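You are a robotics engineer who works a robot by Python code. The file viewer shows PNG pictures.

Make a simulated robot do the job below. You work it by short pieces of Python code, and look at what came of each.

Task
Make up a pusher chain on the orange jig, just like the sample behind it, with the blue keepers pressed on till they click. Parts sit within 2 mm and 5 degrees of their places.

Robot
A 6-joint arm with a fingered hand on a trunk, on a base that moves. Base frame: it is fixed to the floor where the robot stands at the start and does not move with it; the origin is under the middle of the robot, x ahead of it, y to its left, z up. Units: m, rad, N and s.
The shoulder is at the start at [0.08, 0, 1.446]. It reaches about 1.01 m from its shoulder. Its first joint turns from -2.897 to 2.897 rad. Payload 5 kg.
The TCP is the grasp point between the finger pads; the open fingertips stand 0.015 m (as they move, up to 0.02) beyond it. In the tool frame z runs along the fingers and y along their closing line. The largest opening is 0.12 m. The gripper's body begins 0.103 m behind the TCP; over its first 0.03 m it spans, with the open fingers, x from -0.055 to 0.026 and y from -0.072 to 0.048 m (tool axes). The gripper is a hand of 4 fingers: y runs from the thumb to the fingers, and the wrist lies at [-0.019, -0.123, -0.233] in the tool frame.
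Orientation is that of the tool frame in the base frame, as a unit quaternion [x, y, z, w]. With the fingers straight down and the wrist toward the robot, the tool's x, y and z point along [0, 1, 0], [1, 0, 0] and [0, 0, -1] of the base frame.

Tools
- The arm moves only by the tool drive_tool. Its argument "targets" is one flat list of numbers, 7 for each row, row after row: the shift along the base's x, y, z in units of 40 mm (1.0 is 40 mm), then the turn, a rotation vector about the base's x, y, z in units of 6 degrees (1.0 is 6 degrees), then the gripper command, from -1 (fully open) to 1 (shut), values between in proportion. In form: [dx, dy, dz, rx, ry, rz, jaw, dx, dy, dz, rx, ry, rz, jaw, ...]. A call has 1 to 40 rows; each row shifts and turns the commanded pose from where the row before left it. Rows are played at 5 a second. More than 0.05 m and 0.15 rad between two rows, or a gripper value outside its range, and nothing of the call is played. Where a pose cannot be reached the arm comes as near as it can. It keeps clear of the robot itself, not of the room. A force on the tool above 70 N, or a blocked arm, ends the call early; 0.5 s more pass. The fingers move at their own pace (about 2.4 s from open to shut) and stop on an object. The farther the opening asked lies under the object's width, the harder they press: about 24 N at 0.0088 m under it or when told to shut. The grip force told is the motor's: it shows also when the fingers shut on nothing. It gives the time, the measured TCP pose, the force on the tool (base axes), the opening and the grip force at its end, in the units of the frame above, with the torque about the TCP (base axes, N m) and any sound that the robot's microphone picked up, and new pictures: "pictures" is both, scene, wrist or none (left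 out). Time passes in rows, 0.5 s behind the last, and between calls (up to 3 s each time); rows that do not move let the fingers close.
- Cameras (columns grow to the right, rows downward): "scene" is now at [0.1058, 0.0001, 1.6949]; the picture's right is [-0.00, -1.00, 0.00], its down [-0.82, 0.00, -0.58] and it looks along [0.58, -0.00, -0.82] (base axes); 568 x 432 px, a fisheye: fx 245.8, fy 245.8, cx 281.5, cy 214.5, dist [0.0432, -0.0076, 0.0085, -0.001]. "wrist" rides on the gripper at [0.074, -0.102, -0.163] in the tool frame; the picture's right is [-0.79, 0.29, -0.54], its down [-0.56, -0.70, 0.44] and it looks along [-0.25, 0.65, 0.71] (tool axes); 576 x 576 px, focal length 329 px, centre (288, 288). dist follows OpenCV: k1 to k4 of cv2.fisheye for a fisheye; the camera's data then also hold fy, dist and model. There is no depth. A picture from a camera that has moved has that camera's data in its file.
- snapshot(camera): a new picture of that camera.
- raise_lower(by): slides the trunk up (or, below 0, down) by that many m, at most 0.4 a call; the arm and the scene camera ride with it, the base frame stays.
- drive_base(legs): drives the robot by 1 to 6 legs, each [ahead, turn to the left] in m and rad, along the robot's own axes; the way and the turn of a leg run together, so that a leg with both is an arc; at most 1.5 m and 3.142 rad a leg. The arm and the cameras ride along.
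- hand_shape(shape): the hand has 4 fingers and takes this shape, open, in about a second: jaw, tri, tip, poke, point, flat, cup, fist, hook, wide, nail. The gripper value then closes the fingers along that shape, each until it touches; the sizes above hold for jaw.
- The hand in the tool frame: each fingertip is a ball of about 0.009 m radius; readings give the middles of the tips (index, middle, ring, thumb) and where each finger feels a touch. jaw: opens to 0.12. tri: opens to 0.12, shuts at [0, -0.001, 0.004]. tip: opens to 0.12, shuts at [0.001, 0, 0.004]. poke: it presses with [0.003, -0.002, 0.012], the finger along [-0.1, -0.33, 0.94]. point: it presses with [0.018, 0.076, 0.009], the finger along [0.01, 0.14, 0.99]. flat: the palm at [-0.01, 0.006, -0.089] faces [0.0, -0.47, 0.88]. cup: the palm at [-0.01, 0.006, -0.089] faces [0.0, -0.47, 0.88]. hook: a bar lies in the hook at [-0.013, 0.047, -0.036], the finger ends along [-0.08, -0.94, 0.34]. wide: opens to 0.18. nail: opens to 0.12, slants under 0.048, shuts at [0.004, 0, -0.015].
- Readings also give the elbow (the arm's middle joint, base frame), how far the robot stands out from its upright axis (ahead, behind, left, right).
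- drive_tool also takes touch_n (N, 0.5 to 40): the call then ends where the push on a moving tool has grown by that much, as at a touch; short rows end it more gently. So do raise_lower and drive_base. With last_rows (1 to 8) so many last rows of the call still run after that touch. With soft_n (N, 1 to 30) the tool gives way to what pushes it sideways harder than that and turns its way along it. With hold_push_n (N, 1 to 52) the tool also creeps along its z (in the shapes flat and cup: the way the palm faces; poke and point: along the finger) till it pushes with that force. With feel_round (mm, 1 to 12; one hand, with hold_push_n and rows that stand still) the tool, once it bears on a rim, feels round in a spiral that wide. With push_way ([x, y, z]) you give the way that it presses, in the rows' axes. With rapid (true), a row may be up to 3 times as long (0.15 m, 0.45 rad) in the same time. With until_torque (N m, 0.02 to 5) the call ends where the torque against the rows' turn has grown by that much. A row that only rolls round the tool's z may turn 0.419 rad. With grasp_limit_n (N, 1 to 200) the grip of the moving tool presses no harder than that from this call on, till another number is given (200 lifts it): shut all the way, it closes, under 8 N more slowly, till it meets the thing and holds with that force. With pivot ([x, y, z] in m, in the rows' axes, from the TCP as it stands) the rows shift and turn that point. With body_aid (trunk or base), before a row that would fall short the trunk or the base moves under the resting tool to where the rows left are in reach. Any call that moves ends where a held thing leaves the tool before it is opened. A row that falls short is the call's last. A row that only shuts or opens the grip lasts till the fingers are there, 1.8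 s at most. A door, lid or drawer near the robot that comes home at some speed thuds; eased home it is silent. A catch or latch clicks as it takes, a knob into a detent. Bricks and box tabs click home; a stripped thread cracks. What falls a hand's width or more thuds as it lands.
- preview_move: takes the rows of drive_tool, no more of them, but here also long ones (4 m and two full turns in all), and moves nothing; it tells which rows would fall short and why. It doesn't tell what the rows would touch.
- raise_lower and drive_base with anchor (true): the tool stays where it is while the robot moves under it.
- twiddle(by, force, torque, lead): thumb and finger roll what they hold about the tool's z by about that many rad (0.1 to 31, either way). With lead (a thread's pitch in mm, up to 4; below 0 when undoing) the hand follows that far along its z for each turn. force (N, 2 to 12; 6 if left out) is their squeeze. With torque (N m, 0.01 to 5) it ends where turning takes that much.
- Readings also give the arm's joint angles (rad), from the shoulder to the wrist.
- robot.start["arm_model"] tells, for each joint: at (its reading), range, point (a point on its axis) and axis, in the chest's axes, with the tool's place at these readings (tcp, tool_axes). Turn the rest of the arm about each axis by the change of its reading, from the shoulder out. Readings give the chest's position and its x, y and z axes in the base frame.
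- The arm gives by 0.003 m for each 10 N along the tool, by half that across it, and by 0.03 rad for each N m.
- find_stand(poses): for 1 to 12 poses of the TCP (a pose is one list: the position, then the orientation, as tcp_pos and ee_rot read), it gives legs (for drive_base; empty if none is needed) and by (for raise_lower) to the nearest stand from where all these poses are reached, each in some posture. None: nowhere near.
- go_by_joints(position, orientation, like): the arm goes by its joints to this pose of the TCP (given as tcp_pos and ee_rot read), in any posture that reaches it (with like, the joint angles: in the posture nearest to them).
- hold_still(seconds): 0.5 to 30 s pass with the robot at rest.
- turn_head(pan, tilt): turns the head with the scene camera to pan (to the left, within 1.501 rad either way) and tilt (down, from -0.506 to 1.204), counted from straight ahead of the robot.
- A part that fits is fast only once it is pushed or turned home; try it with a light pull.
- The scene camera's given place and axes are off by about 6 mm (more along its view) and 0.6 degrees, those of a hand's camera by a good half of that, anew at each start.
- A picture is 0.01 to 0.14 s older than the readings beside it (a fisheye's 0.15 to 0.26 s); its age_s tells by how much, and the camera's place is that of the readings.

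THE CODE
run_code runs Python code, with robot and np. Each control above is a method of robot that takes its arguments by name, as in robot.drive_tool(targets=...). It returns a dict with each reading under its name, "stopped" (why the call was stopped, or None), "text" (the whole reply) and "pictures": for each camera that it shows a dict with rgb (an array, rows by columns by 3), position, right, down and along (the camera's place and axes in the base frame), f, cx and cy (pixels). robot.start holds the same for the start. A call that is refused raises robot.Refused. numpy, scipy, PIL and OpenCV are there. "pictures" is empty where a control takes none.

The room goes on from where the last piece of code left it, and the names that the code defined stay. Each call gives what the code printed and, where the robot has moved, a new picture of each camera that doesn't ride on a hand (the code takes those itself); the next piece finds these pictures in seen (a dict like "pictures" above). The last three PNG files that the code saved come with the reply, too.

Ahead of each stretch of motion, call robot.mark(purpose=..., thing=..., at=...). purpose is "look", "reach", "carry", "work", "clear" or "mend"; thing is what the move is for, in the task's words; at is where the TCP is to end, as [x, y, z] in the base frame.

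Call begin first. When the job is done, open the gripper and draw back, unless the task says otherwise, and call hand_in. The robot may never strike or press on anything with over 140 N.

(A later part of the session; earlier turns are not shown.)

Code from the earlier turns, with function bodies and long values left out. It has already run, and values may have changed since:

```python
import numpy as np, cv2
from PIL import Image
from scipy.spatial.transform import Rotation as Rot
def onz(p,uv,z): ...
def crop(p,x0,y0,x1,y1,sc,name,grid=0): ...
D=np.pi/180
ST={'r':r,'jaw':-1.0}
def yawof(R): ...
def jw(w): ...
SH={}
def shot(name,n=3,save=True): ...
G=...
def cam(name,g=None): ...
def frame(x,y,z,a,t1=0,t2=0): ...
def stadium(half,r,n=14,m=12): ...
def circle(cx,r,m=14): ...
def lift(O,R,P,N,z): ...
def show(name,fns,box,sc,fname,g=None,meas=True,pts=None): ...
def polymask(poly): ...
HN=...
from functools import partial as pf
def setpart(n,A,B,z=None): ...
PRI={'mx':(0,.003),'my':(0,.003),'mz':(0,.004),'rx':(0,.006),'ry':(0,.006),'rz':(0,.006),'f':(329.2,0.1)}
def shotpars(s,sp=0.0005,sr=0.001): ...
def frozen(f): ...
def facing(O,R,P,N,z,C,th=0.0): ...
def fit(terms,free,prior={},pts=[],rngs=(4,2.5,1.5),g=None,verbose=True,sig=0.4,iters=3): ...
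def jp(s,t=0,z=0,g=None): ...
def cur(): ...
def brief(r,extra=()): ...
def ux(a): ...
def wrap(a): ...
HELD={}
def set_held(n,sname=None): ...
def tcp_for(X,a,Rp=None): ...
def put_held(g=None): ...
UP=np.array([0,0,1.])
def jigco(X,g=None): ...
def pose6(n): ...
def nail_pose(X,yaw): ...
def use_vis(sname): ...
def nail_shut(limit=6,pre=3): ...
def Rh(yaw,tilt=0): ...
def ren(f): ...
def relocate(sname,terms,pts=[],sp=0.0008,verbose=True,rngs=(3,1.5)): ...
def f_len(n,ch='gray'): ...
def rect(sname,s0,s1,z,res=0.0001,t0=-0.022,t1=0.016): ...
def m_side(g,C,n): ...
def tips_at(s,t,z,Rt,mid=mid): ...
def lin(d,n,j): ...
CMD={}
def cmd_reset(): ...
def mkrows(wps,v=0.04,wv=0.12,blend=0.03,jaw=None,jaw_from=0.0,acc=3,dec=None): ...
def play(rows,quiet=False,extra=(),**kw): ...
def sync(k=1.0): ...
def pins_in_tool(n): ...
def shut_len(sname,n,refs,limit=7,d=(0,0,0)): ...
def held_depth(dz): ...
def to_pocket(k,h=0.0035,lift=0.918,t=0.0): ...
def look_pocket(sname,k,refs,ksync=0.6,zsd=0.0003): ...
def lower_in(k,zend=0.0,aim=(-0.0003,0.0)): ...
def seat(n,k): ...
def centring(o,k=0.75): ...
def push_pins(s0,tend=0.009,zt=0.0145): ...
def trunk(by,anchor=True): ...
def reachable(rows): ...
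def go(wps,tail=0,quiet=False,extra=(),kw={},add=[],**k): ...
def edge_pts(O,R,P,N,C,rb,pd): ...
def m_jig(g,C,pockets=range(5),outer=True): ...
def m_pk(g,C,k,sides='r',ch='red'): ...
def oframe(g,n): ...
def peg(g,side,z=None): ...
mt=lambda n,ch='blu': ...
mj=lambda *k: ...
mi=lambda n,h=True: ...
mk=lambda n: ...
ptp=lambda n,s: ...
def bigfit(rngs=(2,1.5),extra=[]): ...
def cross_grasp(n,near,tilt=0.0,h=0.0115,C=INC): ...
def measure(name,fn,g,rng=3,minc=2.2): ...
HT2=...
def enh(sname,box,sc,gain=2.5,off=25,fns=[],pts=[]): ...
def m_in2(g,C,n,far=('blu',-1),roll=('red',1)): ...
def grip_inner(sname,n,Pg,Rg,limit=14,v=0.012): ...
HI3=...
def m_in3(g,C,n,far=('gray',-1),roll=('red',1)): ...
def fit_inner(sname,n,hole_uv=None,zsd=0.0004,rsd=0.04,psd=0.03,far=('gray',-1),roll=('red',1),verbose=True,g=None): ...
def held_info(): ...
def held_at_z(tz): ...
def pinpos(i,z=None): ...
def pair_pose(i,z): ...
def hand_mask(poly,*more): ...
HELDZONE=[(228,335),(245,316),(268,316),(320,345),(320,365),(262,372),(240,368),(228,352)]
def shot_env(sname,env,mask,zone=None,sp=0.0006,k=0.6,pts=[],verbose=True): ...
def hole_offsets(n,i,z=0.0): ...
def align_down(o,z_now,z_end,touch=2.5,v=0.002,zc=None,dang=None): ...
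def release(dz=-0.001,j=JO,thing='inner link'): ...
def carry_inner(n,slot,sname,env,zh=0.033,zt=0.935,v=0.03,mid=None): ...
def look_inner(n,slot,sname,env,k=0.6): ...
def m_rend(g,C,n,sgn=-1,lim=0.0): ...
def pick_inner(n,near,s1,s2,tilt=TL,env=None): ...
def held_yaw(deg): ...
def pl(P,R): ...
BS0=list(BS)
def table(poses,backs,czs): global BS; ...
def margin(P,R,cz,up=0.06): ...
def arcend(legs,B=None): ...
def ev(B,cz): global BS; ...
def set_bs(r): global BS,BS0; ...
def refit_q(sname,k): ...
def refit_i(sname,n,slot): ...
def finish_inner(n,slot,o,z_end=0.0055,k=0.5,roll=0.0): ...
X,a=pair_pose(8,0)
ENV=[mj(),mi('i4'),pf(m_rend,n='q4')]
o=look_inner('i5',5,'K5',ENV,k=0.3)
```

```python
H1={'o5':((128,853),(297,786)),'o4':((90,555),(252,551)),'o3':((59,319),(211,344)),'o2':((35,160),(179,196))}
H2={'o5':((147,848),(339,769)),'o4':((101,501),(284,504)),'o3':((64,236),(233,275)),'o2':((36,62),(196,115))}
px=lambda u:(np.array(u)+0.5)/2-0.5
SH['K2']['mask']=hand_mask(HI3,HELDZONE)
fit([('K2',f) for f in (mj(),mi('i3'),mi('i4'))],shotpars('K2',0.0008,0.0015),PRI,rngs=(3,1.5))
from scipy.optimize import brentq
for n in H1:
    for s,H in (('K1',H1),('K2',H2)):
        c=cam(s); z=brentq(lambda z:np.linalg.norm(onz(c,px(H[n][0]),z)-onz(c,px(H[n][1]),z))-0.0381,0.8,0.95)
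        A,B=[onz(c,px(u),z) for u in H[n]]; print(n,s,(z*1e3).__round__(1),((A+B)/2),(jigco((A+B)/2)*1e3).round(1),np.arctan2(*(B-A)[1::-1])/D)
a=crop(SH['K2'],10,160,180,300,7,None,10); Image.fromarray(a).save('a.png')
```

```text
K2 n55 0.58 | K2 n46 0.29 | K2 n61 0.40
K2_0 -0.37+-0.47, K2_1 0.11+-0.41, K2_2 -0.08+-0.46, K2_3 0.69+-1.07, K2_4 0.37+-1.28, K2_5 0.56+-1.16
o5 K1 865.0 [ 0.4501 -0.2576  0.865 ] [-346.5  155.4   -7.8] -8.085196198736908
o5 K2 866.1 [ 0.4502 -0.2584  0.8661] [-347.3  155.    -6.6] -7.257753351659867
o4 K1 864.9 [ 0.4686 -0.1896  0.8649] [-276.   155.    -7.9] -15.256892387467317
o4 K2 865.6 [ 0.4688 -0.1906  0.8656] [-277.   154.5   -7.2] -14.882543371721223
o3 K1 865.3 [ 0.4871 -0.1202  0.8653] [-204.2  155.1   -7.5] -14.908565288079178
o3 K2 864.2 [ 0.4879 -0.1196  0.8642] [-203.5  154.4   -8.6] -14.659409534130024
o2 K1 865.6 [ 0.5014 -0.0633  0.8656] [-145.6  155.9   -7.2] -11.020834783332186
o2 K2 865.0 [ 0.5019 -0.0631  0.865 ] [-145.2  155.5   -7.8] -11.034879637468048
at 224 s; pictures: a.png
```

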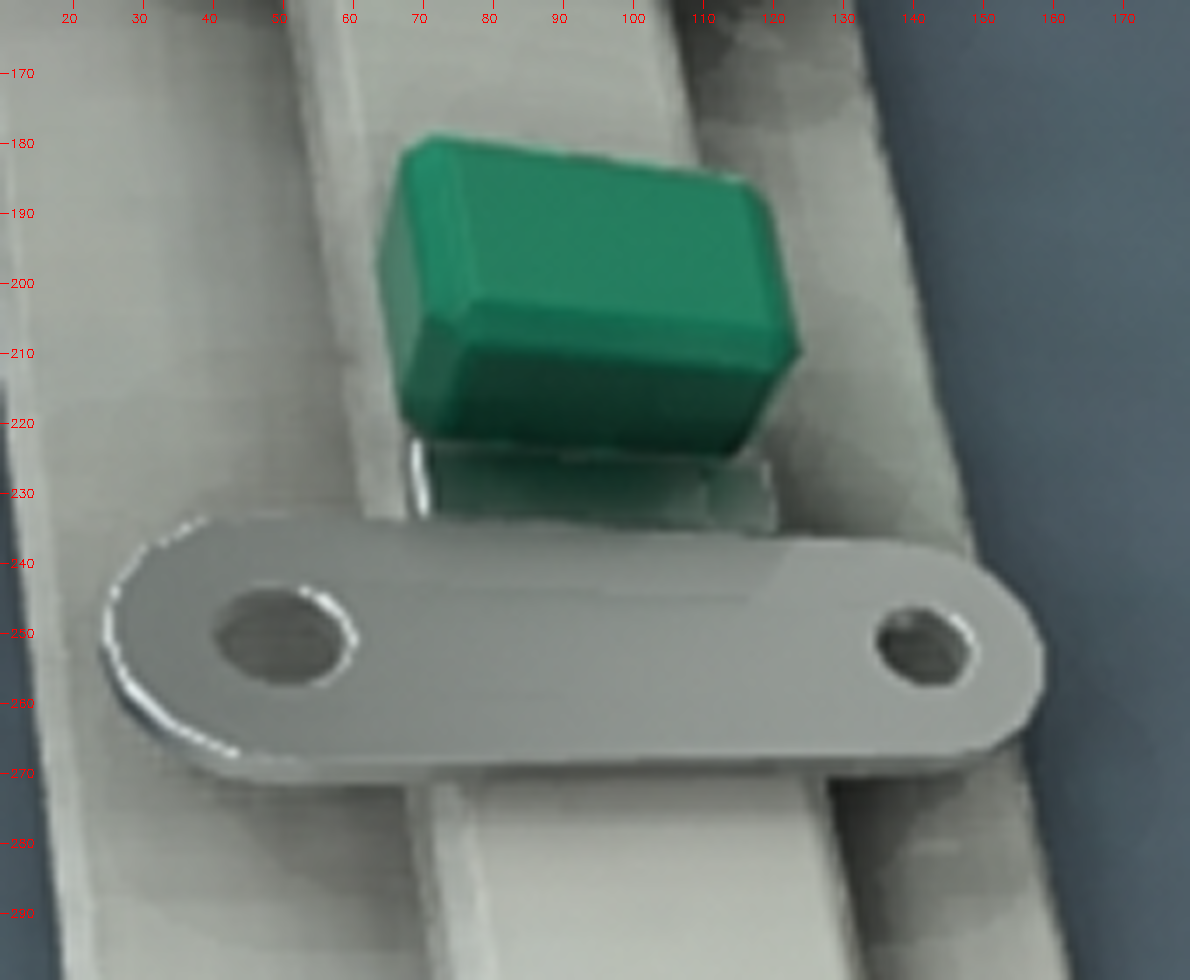

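```python
G['oz']=0.8652-0.0024; G['RO']=0.0034; G['WO']=0.0172
def ofr(g,n): return frame(g[n+'x'],g[n+'y'],g.get(n+'z',g['oz']),g[n+'a'],g.get(n+'r',0),g.get(n+'p',0))
def m_op(g,C,n,ch='gray',holes=(1,-1),part=None,pol=0,hpol=0):
    O,R=ofr(g,n); P,N=stadium(g['pitch']/2,g['WO']/2,16,14); f=facing(O,R,P,N,0,C)
    k=np.ones(len(P),bool) if part is None else frozen(lambda:part(P))
    out=[lift(O,R,P[k],N[k],(g['T']*(1-f))[k])+(ch,pol)]
    for s in holes:
        P,N=circle(s*g['pitch']/2,g['RO'],16); out.append(lift(O,R,P,N,g['T'])+(ch,hpol))
    return out
for n in H1:
    c=cam('K1'); A,B=[onz(c,px(u),0.8652) for u in H1[n]]; setpart(n,A,B); G.pop(n+'z',None)
B=onz(cam('K1'),px((160,42)),0.8652); G.update(o1a=-15*D); G['o1x'],G['o1y']=B[:2]-0.01905*np.array([np.cos(-15*D),np.sin(-15*D)])
mo=lambda n,**k:pf(m_op,n=n,**k)
terms=[('K1',mo(n)) for n in ('o1','o2','o3','o4','o5')]+[('K2',mo(n)) for n in ('o2','o3','o4','o5')]
fit([('K1',mo('o1'))],['o1x','o1y','o1a'],{},rngs=(4,2))
fit(terms,[n+c for n in ('o1','o2','o3','o4','o5') for c in 'xya']+['oz','RO','WO'],{},rngs=(2,1.5))
a=show('K2',[mo(n) for n in ('o2','o3','o4','o5')],(0,0,200,460),3,None); b=show('K1',[mo(n) for n in ('o1','o2','o3','o4','o5')],(0,0,200,460),3,None); Image.fromarray(np.hstack([b,a])).save('a.png')
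O,R=ofr(G,'o4'); c=cam('K2'); zt=G['oz']+0.0024
for u in ((74,222.5),(115,224.5),(67.5,219.5),(70,233),(69,223),(120,235),(119,226)): print(u,(R.T@(onz(c,u,zt)-O)*1e3).round(1))
for h in (0.008,0.010,0.012,0.014): print(h,[(R.T@(onz(c,u,zt+h)-O)*1e3).round(1)[:2] for u in ((73,179.5),(115,186),(119,204.5),(77,202))])
```

```text
K1 n44 0.83
o1x 525.39+-0.22, o1y 12.41+-0.25, o1a -19.00+-1.01 deg
K1 n46 0.86 | K1 n67 0.67 | K1 n71 0.60 | K1 n87 0.68 | K1 n82 0.61 | K2 n52 0.65 | K2 n56 0.40 | K2 n81 0.91 | K2 n46 0.93
o1x 525.31+-0.32, o1y 12.24+-0.51, o1a -17.99+-1.07 deg, o2x 501.55+-0.19, o2y -63.29+-0.36, o2a -11.62+-0.33 deg, o3x 487.19+-0.16, o3y -120.62+-0.25, o3a -14.38+-0.26 deg, o4x 468.73+-0.12, o4y -190.04+-0.13, o4a -14.97+-0.21 deg, o5x 450.21+-0.10, o5y -257.80+-0.05, o5a -7.80+-0.19 deg, oz 862.94+-0.30, RO 3.08+-0.04, WO 16.85+-0.09
(74, 222.5) [-8.3 14.2  2.4]
(115, 224.5) [ 9.3 14.7  2.4]
(67.5, 219.5) [-10.7  15.6   2.4]
(70, 233) [-10.5   8.6   2.4]
(69, 223) [-10.3  13.8   2.4]
(120, 235) [10.6  8.8  2.4]
(119, 226) [11.  14.   2.4]
0.008 [array([-7.6, 32.3]), array([10.1, 32. ]), array([10.3, 21.2]), array([-7.5, 20.1])]
0.01 [array([-8.1, 30.7]), array([ 9.4, 30.4]), array([ 9.6, 19.8]), array([-8. , 18.7])]
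0.012 [array([-8.5, 29.2]), array([ 8.7, 28.9]), array([ 8.8, 18.4]), array([-8.4, 17.3])]
0.014 [array([-9. , 27.6]), array([ 8. , 27.3]), array([ 8.1, 17. ]), array([-8.9, 15.9])]
at 224 s; pictures: a.png
```

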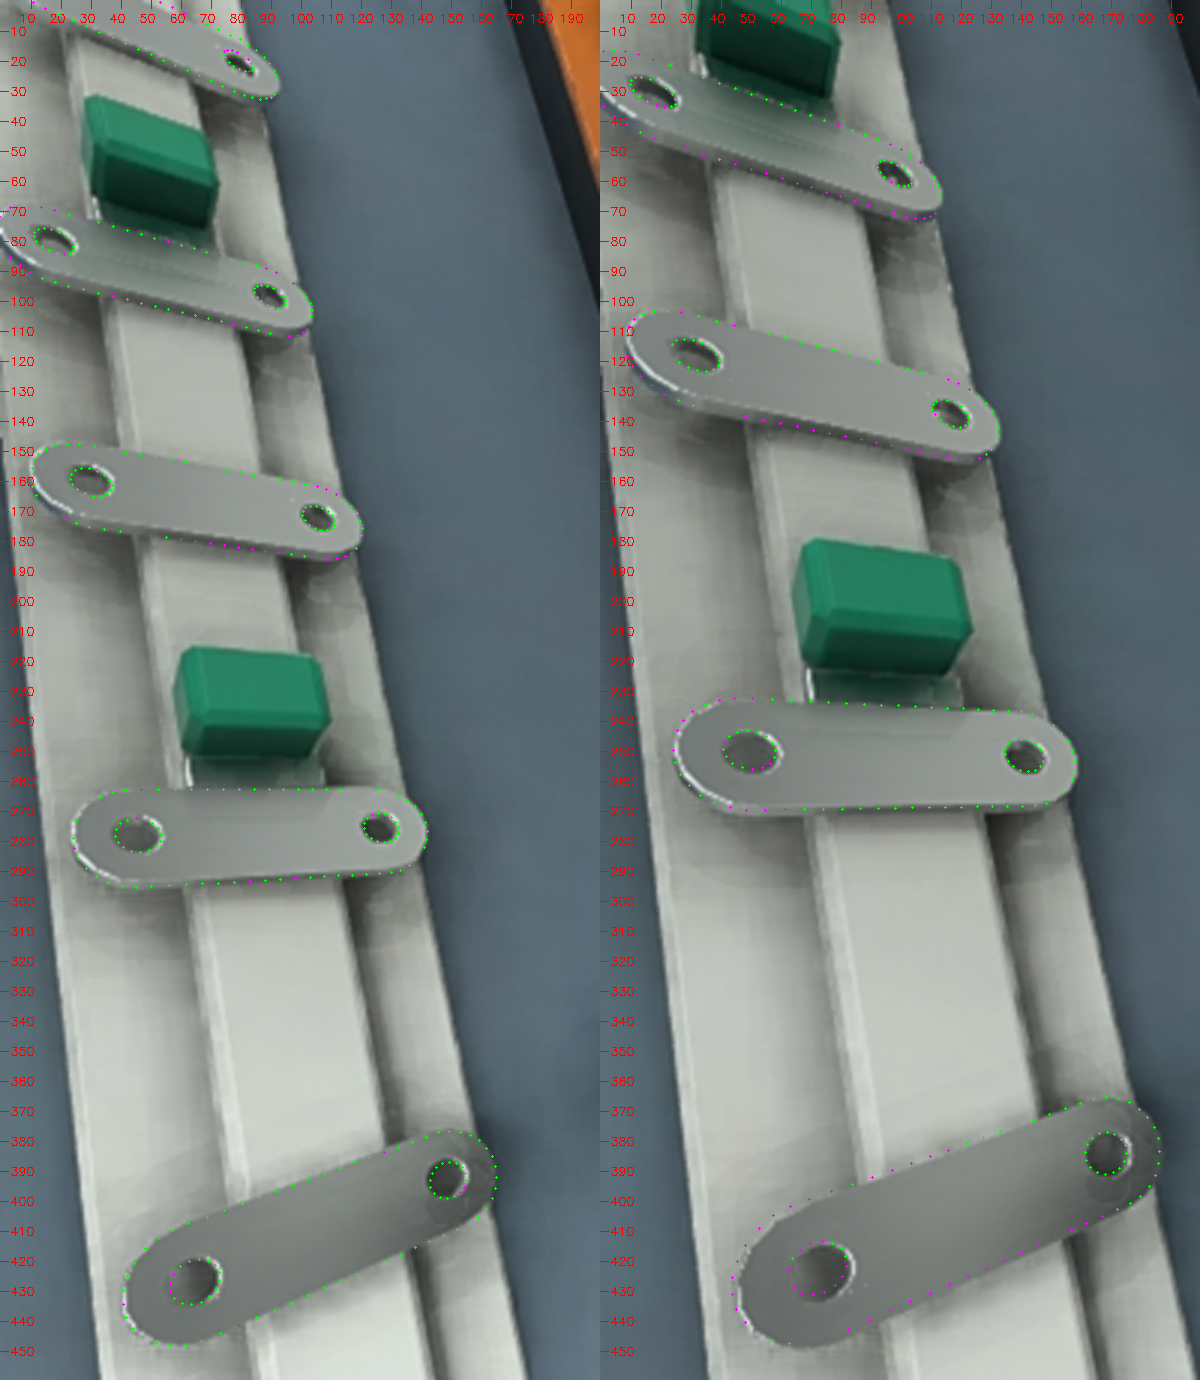

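```python
Image.fromarray(np.hstack([crop(SH[k],220,270,360,430,5,None,10) for k in ('B3','B4')])).save('a.png')
Image.fromarray(np.hstack([crop(SH[k],220,270,360,430,5,None,10) for k in ('B5','B2')])).save('b.png')
```

```text
at 224 s; pictures: a.png, b.png
```

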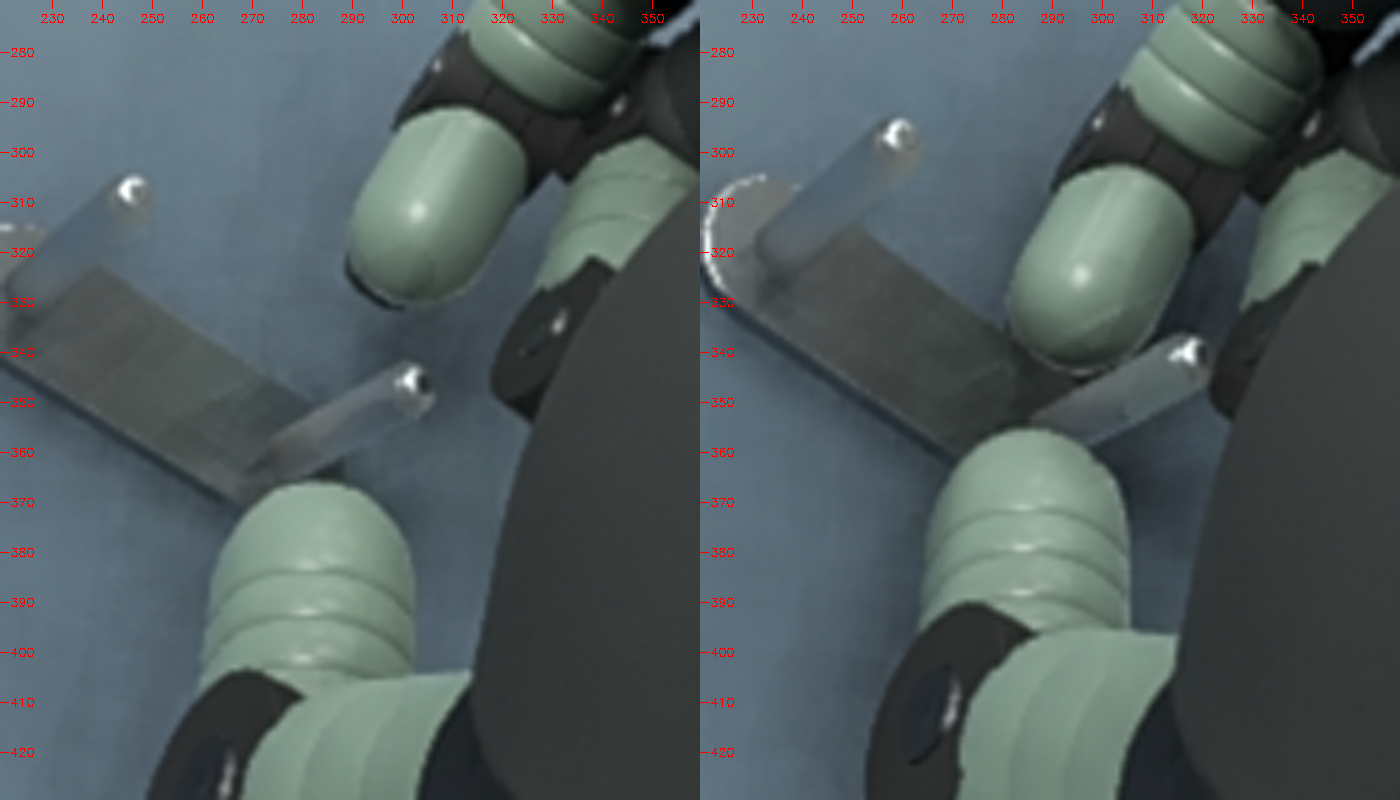

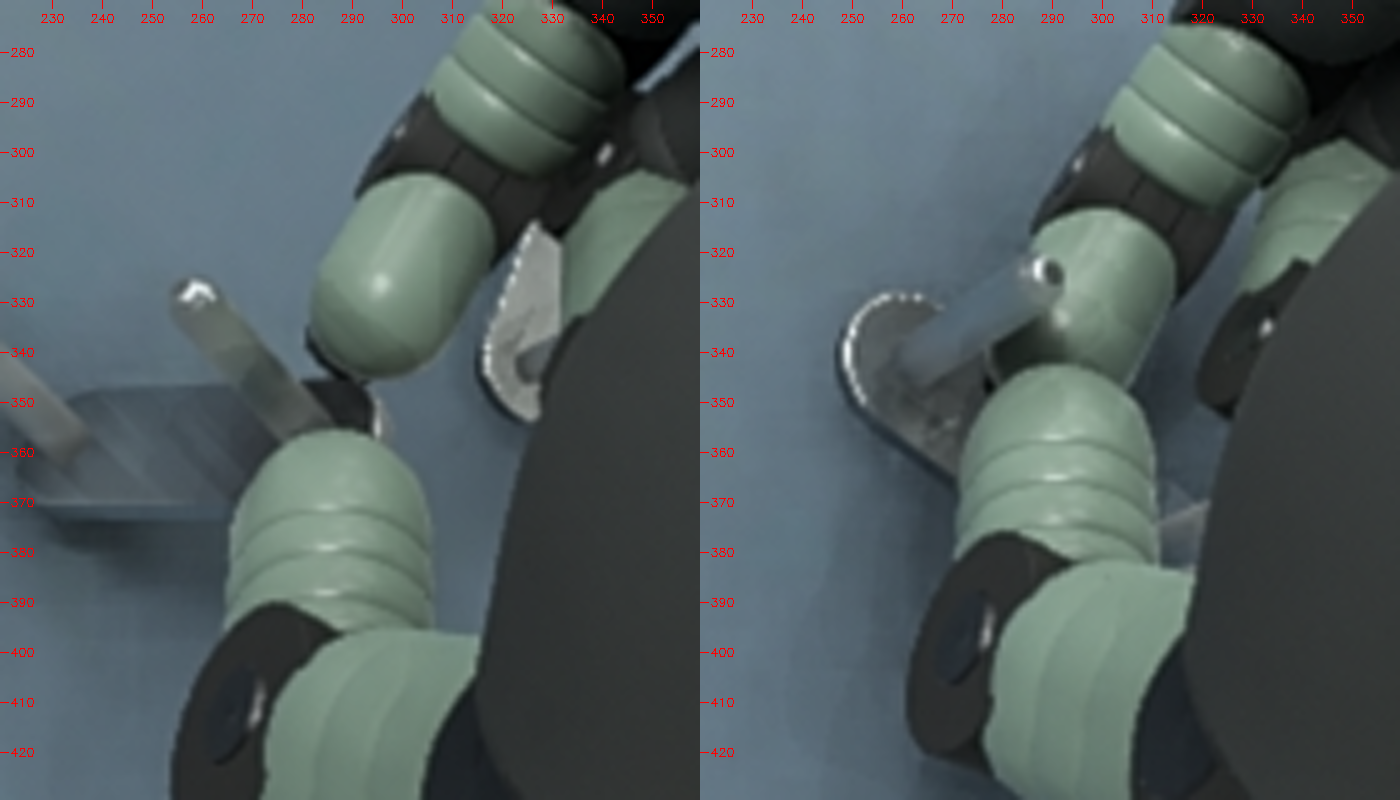

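```python
def plate_pose(n,yaw_near,pusher=False,z=None):
    yaw=yaw_near+((G[n+'a']+np.pi/2-yaw_near+np.pi/2)%np.pi-np.pi/2)
    X=np.array([G[n+'x'],G[n+'y'],G['oz'] if z is None else z])+(0.0112 if pusher else 0)*ux(yaw)
    return nail_pose(X,yaw),Rh(yaw)
P2={}
for n in ('o1','o3','o5'): P2[n+'+']=[plate_pose(n,75*D)]; P2[n+'-']=[plate_pose(n,-105*D)]
for n in ('o2','o4'): P2[n]=[plate_pose(n,75*D,True)]
P2.update({'sL':[(jp(0.152,0,0.012),Rh(-15*D))],'sR':[(jp(-0.152,0,0.012),Rh(-15*D))],'k2':[([0.805,0.171,0.86],Rh(-8*D))],'k3':[([0.629,0.482,0.86],Rh(-8*D))],'k4':[([0.601,0.105,0.86],Rh(49*D))],'k5':[([0.459,-0.351,0.86],Rh(-99.6*D))],'k5+':[([0.459,-0.351,0.86],Rh(80.4*D))]})
set_bs(ST['r'])
for B in (BS0,[0.07,0,-0.6],[0.07,0,-1.2],[0.0,-0.1,0.15],[0.0,-0.2,0.15],[0.0,-0.3,0.15],[-0.08,-0.1,0.15],[-0.08,-0.2,0.15],[-0.08,-0.3,0.15],[-0.05,-0.12,0.8],[-0.05,-0.25,0.8],[-0.05,-0.35,0.8]):
    for cz in (1.556,):
        o=ev(B,cz); print(np.round(B,2),cz,' '.join('%s %.2f'%kv for kv in o.items()))
```

```text
[0.0688, -0.0066, 0.15339437710372156]
[ 0.07 -0.01  0.15] 1.556 o1+ 0.28 o1- -1.00 o3+ 0.12 o3- 0.19 o5+ -1.00 o5- 0.15 o2 0.18 o4 0.06 sL 0.58 sR 0.30 k2 0.71 k3 -1.00 k4 0.30 k5 0.30 k5+ 0.06
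[ 0.07  0.   -0.6 ] 1.556 o1+ 0.28 o1- -1.00 o3+ 0.18 o3- 0.11 o5+ -1.00 o5- 0.13 o2 0.26 o4 0.11 sL 0.67 sR 0.31 k2 0.40 k3 -1.00 k4 0.33 k5 0.26 k5+ 0.03
[ 0.07  0.   -1.2 ] 1.556 o1+ 0.36 o1- -1.00 o3+ 0.25 o3- 0.09 o5+ 0.05 o5- 0.21 o2 0.33 o4 0.18 sL 0.73 sR 0.39 k2 -1.00 k3 -1.00 k4 0.44 k5 0.31 k5+ 0.07
[ 0.   -0.1   0.15] 1.556 o1+ 0.41 o1- 0.00 o3+ 0.29 o3- 0.08 o5+ 0.09 o5- 0.25 o2 0.36 o4 0.22 sL 0.49 sR 0.44 k2 -1.00 k3 -1.00 k4 0.50 k5 0.34 k5+ 0.10
[ 0.   -0.2   0.15] 1.556 o1+ 0.43 o1- 0.01 o3+ 0.34 o3- -1.00 o5+ 0.16 o5- 0.17 o2 0.39 o4 0.33 sL -1.00 sR 0.47 k2 -1.00 k3 -1.00 k4 0.58 k5 0.29 k5+ 0.10
[ 0.   -0.3   0.15] 1.556 o1+ 0.50 o1- -1.00 o3+ 0.34 o3- -1.00 o5+ 0.28 o5- 0.03 o2 0.43 o4 0.29 sL -1.00 sR 0.55 k2 -1.00 k3 -1.00 k4 0.74 k5 0.14 k5+ 0.18
[-0.08 -0.1   0.15] 1.556 o1+ 0.59 o1- 0.16 o3+ 0.38 o3- 0.16 o5+ 0.21 o5- 0.35 o2 0.44 o4 0.32 sL -1.00 sR 0.67 k2 -1.00 k3 -1.00 k4 0.75 k5 0.46 k5+ -1.00
[-0.08 -0.2   0.15] 1.556 o1+ 0.66 o1- -1.00 o3+ 0.48 o3- 0.10 o5+ 0.25 o5- 0.22 o2 0.55 o4 0.40 sL -1.00 sR 0.70 k2 -1.00 k3 -1.00 k4 0.62 k5 0.32 k5+ 0.23
[-0.08 -0.3   0.15] 1.556 o1+ 0.74 o1- -1.00 o3+ 0.55 o3- 0.10 o5+ 0.35 o5- 0.11 o2 0.65 o4 0.50 sL -1.00 sR 0.79 k2 -1.00 k3 -1.00 k4 -1.00 k5 0.20 k5+ 0.27
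[-0.05 -0.12  0.8 ] 1.556 o1+ 0.55 o1- 0.14 o3+ 0.35 o3- 0.18 o5+ 0.20 o5- 0.38 o2 0.41 o4 0.30 sL -1.00 sR 0.65 k2 -1.00 k3 -1.00 k4 0.71 k5 0.50 k5+ -1.00
[-0.05 -0.25  0.8 ] 1.556 o1+ 0.64 o1- -1.00 o3+ 0.48 o3- 0.08 o5+ 0.25 o5- 0.21 o2 0.55 o4 0.40 sL -1.00 sR 0.68 k2 -1.00 k3 -1.00 k4 0.66 k5 0.31 k5+ 0.21
[-0.05 -0.35  0.8 ] 1.556 o1+ 0.73 o1- -1.00 o3+ 0.53 o3- 0.09 o5+ 0.34 o5- 0.10 o2 0.64 o4 0.48 sL -1.00 sR 0.77 k2 -1.00 k3 -1.00 k4 -1.00 k5 0.19 k5+ 0.26
at 224 s; pictures: none, as the robot has not moved
```

```python
robot.mark(purpose='clear',thing='inner link',at=[float(x) for x in CMD['P']+0.04*UP])
r=robot.hand_shape(shape='nail'); ST['r']=r; ST['jaw']=-1; brief(r,('fingertips',))
X,a=pair_pose(10,0); G.update(i5x=X[0],i5y=X[1],i5z=G['jz'],i5a=a,i5r=0.,i5p=0.)
Pg,Rg=plate_pose('o5',-98*D); P0=CMD['P'].copy(); print(Pg,yawof(Rg)/D)
robot.mark(purpose='reach',thing='outer plate',at=[float(x) for x in Pg])
r=go([(P0+0.04*UP,None),(Pg+0.05*UP+0.15*(P0-Pg)*[1,1,0],Rg),(Pg+0.012*UP,Rg)],v=0.035,wv=0.12,blend=0.02,dec=5,tail=2,jaw=jw(0.029),jaw_from=0.15,extra=('fingertips',))
p=shot('M1'); p['mask']=HN
```

```text
t 225.3 tcp [ 0.6411 -0.1486  0.8927] yaw -17.67 z_t [-0.016 -0.09 ] F [0.4, 0.4, 0.7] w 0.1075 gf 0.0 stop: None
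    fingertips: [[-0.0001, 0.0667, 0.0028], [-0.0106, -0.004, -0.0561], [-0.0331, -0.0082, -0.0668], [-0.0001, -0.0679, 0.0027]]
[ 0.4466 -0.2573  0.8564] -97.80317876851967
t 229.7 tcp [ 0.4469 -0.258   0.8685] yaw -97.87 z_t [-0.001  0.002] F [-0.5, -0.3, 0.0] w 0.0293 gf 0.2 stop: None
    mean force: [-0.25, 0.04, 0.07]
    fingertips: [[0.004, 0.0241, -0.0148], [-0.0119, -0.0035, -0.0547], [-0.0324, -0.0096, -0.0658], [0.0034, -0.0251, -0.0166]]
at 230 s; pictures: scene, w.png
```

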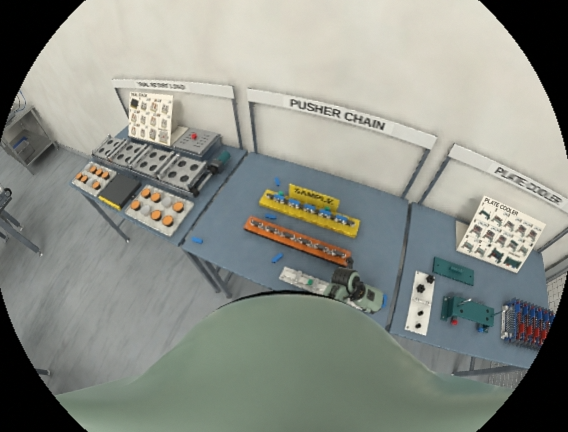

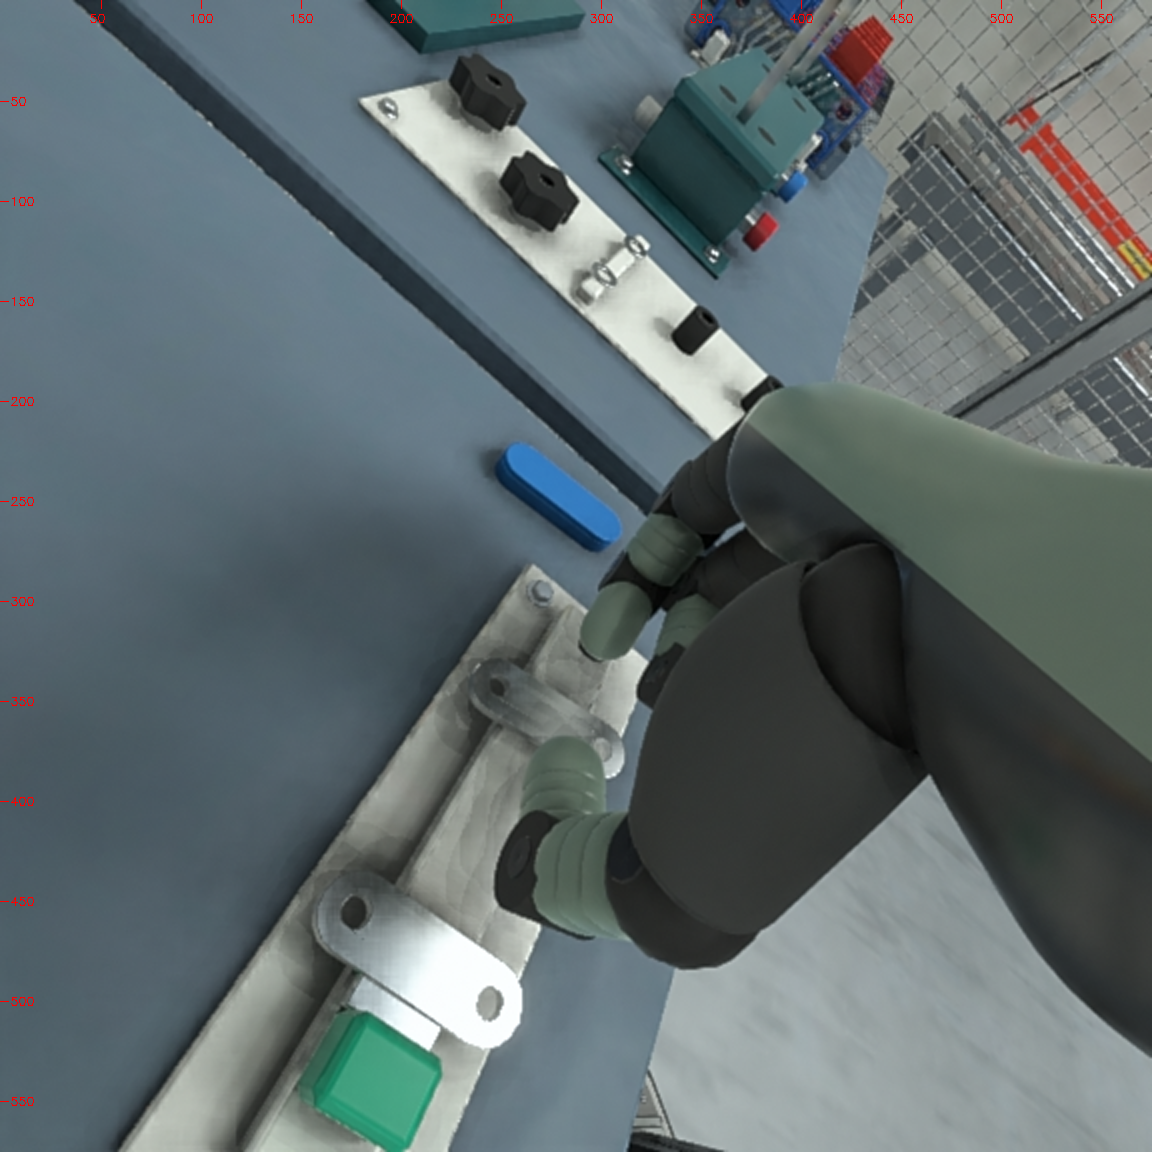

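```python
SH['M1']['mask']=polymask([(287,332),(300,280),(340,235),(372,195),(576,190),(576,530),(470,400),(420,440),(350,488),(290,475),(245,455),(245,410),(258,400),(260,372),(282,365),(302,378),(304,402),(313,402),(316,345),(318,325),(305,334)])
for s in ('K1','K2'): SH[s]['mask']=HT2
for s in ('M1',): shotpars(s,0.0006,0.0015)
names=('o1','o2','o3','o4','o5')
terms=[('K1',mo(n)) for n in names]+[('K2',mo(n)) for n in names[1:]]+[('M1',mo('o5')),('M1',mo('o4'))]+[(s,mk('k5')) for s in ('M1','K1','K2','J1')]+[(s,f) for s in ('K1','K2') for f in (mj(),mi('i4'))]
shotpars('J1',0.0006,0.0015)
fit(terms,[n+c for n in names+('k5',) for c in 'xya']+['oz','RO','WO']+[s+'_%d'%i for s in ('M1','K1','K2','J1') for i in range(6)],PRI,rngs=(4,2.5,1.5))
use_vis('M1'); sync(0.6)
a=show('M1',[mo('o5')],(225,315,325,400),7,None); b=show('M1',[mo('o4')],(140,425,280,576),4,None); Image.fromarray(np.hstack([a,b[:595]])).save('a.png')
```

```text
K1 n47 0.79 | K1 n72 1.37 | K1 n80 0.70 | K1 n88 0.74 | K1 n87 0.62 | K2 n53 0.76 | K2 n63 0.39 | K2 n86 0.73 | K2 n86 0.65 | M1 n60 0.35 | M1 n83 0.68 | M1 n52 0.23 | K1 n32 0.22 | K2 n22 0.13 | J1 n52 0.14 | K1 n76 0.59 | K1 n63 0.31 | K2 n54 0.57 | K2 n61 0.36
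o1x 525.55+-0.35, o1y 12.14+-0.51, o1a -18.25+-1.07 deg, o2x 502.10+-0.25, o2y -62.43+-0.33, o2a -12.33+-0.43 deg, o3x 487.47+-0.24, o3y -120.34+-0.25, o3a -14.31+-0.27 deg, o4x 468.83+-0.25, o4y -190.02+-0.21, o4a -14.85+-0.16 deg, o5x 450.32+-0.27, o5y -258.08+-0.22, o5a -7.16+-0.14 deg, k5x 461.96+-0.30, k5y -351.08+-0.29, k5a 170.18+-0.28 deg, oz 862.86+-0.24, RO 3.14+-0.03, WO 16.75+-0.07, M1_0 -0.33+-0.34, M1_1 -0.92+-0.30, M1_2 -0.37+-0.31, M1_3 -1.64+-1.18, M1_4 0.13+-1.36, M1_5 -0.95+-1.18, K1_0 -0.03+-0.33, K1_1 -1.16+-0.31, K1_2 0.30+-0.29, K1_3 -0.58+-0.92, K1_4 1.57+-1.00, K1_5 0.17+-0.81, K2_0 -0.48+-0.31, K2_1 0.54+-0.28, K2_2 -0.05+-0.26, K2_3 0.72+-0.84, K2_4 0.71+-0.95, K2_5 -0.63+-0.82, J1_0 0.52+-0.54, J1_1 -0.16+-0.48, J1_2 -0.48+-0.48, J1_3 0.24+-1.36, J1_4 -1.48+-1.14, J1_5 0.77+-1.23
   seen - commanded (mm, mrad) [-0.2 -1.8 -0.1] [ 0.5  1.5 -2.2]
at 230 s; pictures: a.png
```

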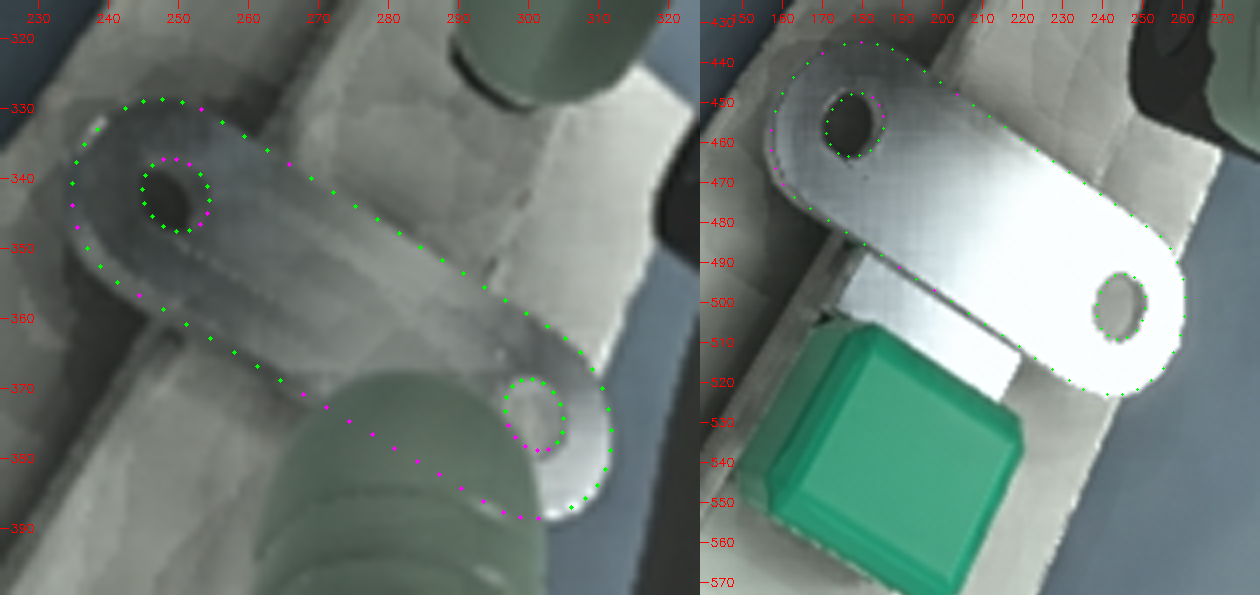

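```python
NAIL=np.array([0.003,-0.001,-0.0065])
def grip_plate(n,near,sname,pusher=False,limit=7):
    Pg,Rg=plate_pose(n,near,pusher)
    r=go([(Pg+0.006*UP,Rg),(Pg+0.0008*UP,Rg)],v=0.004,wv=0.03,acc=1,blend=0.002)
    r=nail_shut(limit,2)
    p=shot(sname,save=False); return p
p=grip_plate('o5',-98*D,'M2')
crop(p,210,290,340,410,8,'a.png',10);
```

```text
t 230.5 tcp [ 0.4467 -0.2597  0.8566] yaw -97.38 z_t [0.001 0.   ] F [-0.5, 0.4, 1.5] w 0.0294 gf 0.0 stop: None
    touch: [[0.0081, 0.0188, -0.0058], -, -, -]
t 232.8 tcp [ 0.447  -0.2598  0.8565] yaw -97.37 z_t [ 0.002 -0.   ] F [0.3, -0.3, 2.4] w 0.0098 gf 7.2 stop: None
    mean force: [0.19, -0.7, 2.54]
    fingertips: [[0.0045, 0.0127, -0.0149], [-0.0122, -0.0038, -0.0627], [-0.0327, -0.0075, -0.0722], [0.0029, -0.0183, -0.0161]]
    touch: [[0.0025, 0.0065, -0.0073], -, -, [-0.0017, -0.0113, -0.0063]]
at 233 s; pictures: scene, a.png
```

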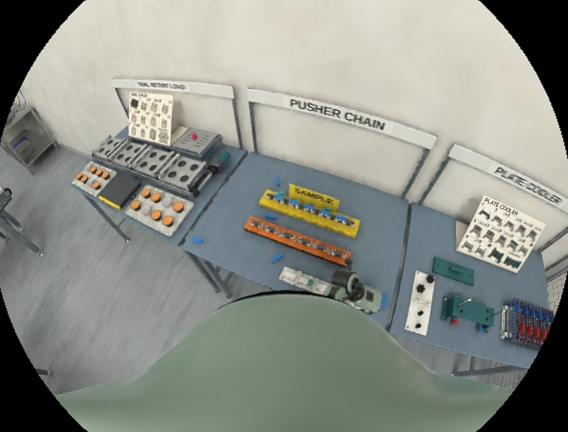

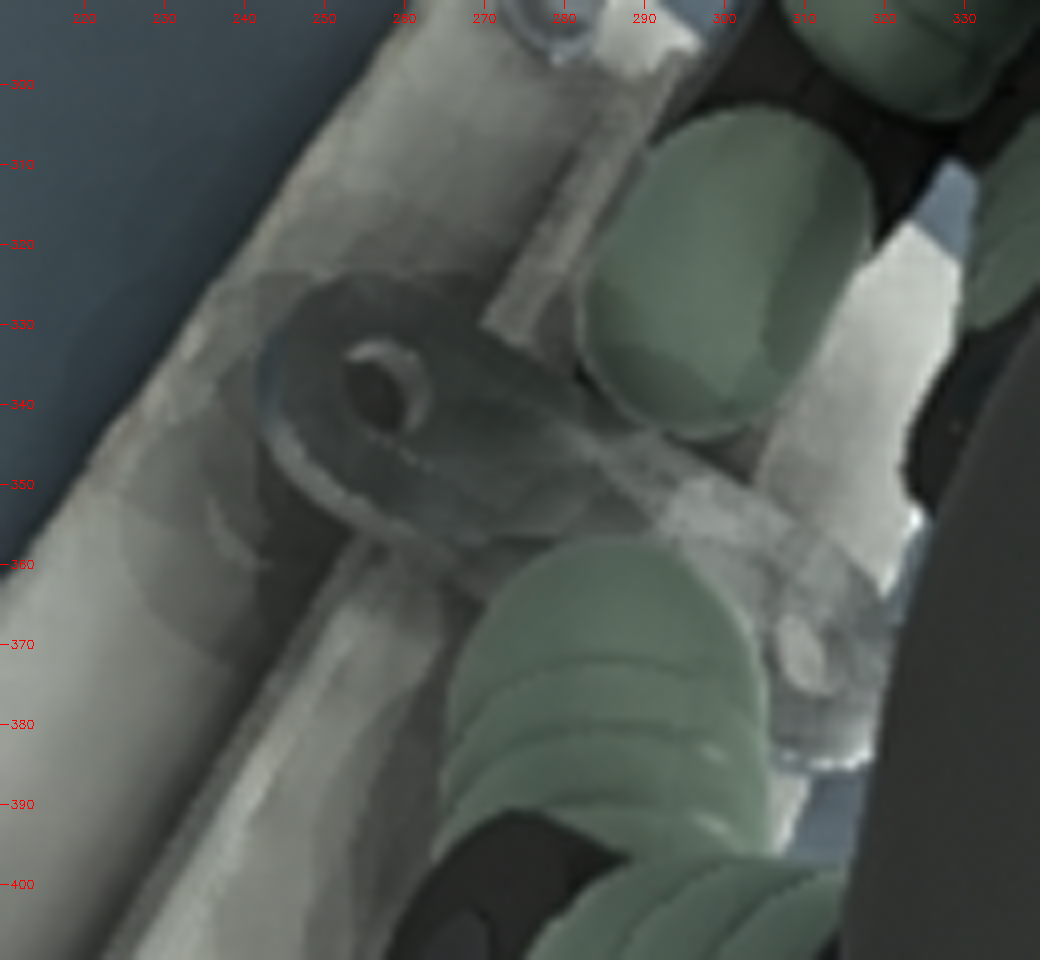

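```python
HNP=polymask([(280,331),(288,305),(300,280),(340,235),(372,195),(576,190),(576,530),(470,400),(420,440),(350,488),(290,475),(248,455),(250,405),(263,394),(264,374),(272,360),(286,354),(298,360),(307,374),(307,396),(313,396),(321,362),(320,340),(316,328),(305,345),(292,346)])
PLZONE=[(236,318),(270,316),(330,355),(330,392),(300,395),(236,352)]
def fit_plate(sname,n,zsd=0.0004,rsd=0.04,psd=0.05,verbose=True,rngs=(3,2,1.5),**k):
    z0=G.setdefault(n+'z',G['oz']); G.setdefault(n+'r',0.); G.setdefault(n+'p',0.); pr={n+'z':(z0,zsd),n+'r':(G[n+'r'],rsd),n+'p':(G[n+'p'],psd)}
    f=mo(n,**k); fit([(sname,f)],pose6(n),pr,rngs=rngs,verbose=verbose); return f
def plate_info(): print('held: t',(HELD['t']*1e3).round(1),'turn',(Rot.from_matrix(HELD['R']@np.diag([1,-1,-1])).as_rotvec()/D).round(1))
SH['M2']['mask']=hand_mask(HNP,PLZONE); relocate('M2',[mo('o4'),mk('k5')],sp=0.0006); sync(0.6); SH['M2']['mask']=HNP
G['o5a']=yawof(cur()[1])+np.pi/2+wrap(2*(G['o5a']-yawof(cur()[1])-np.pi/2))/2
f=fit_plate('M2','o5',zsd=0.0005,rsd=0.03,psd=0.02); set_held('o5'); plate_info()
a=enh('M2',(230,310,335,400),7,1.8,10,[f])
robot.mark(purpose='carry',thing='outer plate',at=[float(x) for x in jp(-0.1524,0,0.012)])
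r=go([(CMD['P']+0.024*UP,None)],v=0.008,acc=2,extra=('fingertips',))
p=shot('M3',save=False); p['mask']=HNP; put_held(); f=fit_plate('M3','o5'); set_held('o5'); plate_info()
b=enh('M3',(230,310,335,400),7,1.8,10,[f]); Image.fromarray(np.hstack([a,b])).save('a.png')
```

```text
M2 n84 0.81 | M2 n47 0.18
M2_0 -0.36+-0.25, M2_1 0.41+-0.19, M2_2 0.45+-0.27, M2_3 -1.12+-1.11, M2_4 0.38+-1.36, M2_5 -0.88+-1.07
   seen - commanded (mm, mrad) [-0.5  0.3  0.6] [-1.1  0.4 -0.9]
M2 n58 0.45
o5x 450.65+-0.26, o5y -257.04+-0.29, o5z 863.01+-0.46, o5a -6.76+-0.59 deg, o5r -1.36+-1.25 deg, o5p 0.51+-0.80 deg
held: t [ 3.9 -3.  -5.9] turn [-1.3 -0.6 -0.7]
t 234.0 tcp [ 0.4447 -0.2581  0.8813] yaw -97.41 z_t [-0.001 -0.001] F [0.0, -0.3, -0.8] w 0.0089 gf 7.0 stop: None
    fingertips: [[0.0054, 0.0133, -0.0142], [-0.0118, -0.0027, -0.0693], [-0.0333, -0.0065, -0.0776], [0.0029, -0.0183, -0.0161]]
    touch: [[-0.0008, 0.0064, -0.0061], -, -, [-0.0022, -0.012, -0.0058]]
M3 n61 0.34
o5x 449.19+-0.24, o5y -255.23+-0.25, o5z 887.29+-0.39, o5a -5.42+-0.64 deg, o5r -2.22+-1.40 deg, o5p 0.72+-0.94 deg
held: t [ 4.1 -3.4 -6. ] turn [-2.2 -0.7 -2. ]
at 234 s; pictures: scene, a.png
```

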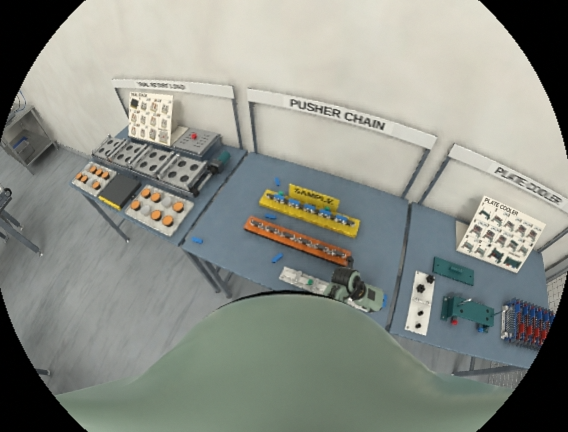

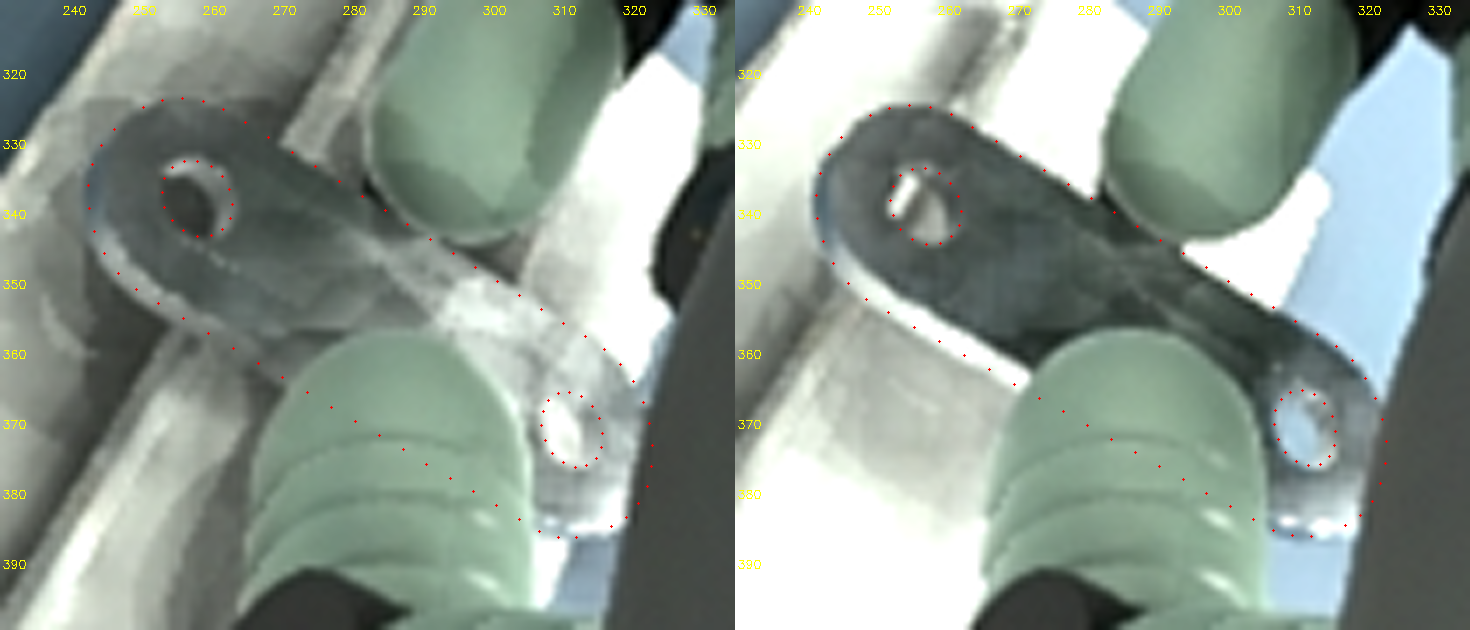

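```python
def held_turn(rx=None,ry=None,rz=None):
    v=Rot.from_matrix(HELD['R']@np.diag([1,-1,-1])).as_rotvec()
    for i,x in enumerate((rx,ry,rz)):
        if x is not None: v[i]=x*D
    HELD['R']=Rot.from_rotvec(v).as_matrix()@np.diag([1,-1,-1])
def carry_plate(n,k,zh=0.0325,zt=0.920,v=0.03,wv=0.11,thing='outer plate'):
    X,a=pair_pose(2*k+1,zh); Pt,Rt=tcp_for(X,a); P0=CMD['P'].copy()
    robot.mark(purpose='carry',thing=thing,at=[float(x) for x in Pt-(zh-0.019)*UP])
    d=(Pt-P0)*[1,1,0]; u=d/np.linalg.norm(d)
    f=min(0.5,0.04/np.linalg.norm(d)); Rm=Rot.from_rotvec((Rt*CMD['R'].inv()).as_rotvec()*f)*CMD['R']
    wps=[(np.r_[(P0+f*d)[:2],zt-0.005],Rm),(np.r_[(Pt-0.015*u)[:2],zt],Rt),(Pt,Rt)]
    return go(wps,v=v,wv=wv,blend=0.015,dec=5,tail=2,extra=('fingertips',))
held_turn(-1,-0.5); carry_plate('o5',4)
p=shot('M4'); p['mask']=HNP
crop(p,200,290,340,410,8,'a.png',10);
```

```text
t 238.0 tcp [ 0.6514 -0.1145  0.8996] yaw -16.77 z_t [-0.017  0.011] F [-0.6, 0.0, -0.5] w 0.0089 gf 7.3 stop: None
    mean force: [-0.11, -0.04, -0.93]
    fingertips: [[0.0054, 0.0133, -0.0142], [-0.0118, -0.0027, -0.0693], [-0.0333, -0.0065, -0.0776], [0.0029, -0.0183, -0.0161]]
    touch: [[-0.0017, 0.0062, -0.007], -, -, [-0.0026, -0.0103, -0.0062]]
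at 238 s; pictures: scene, w.png, a.png
```

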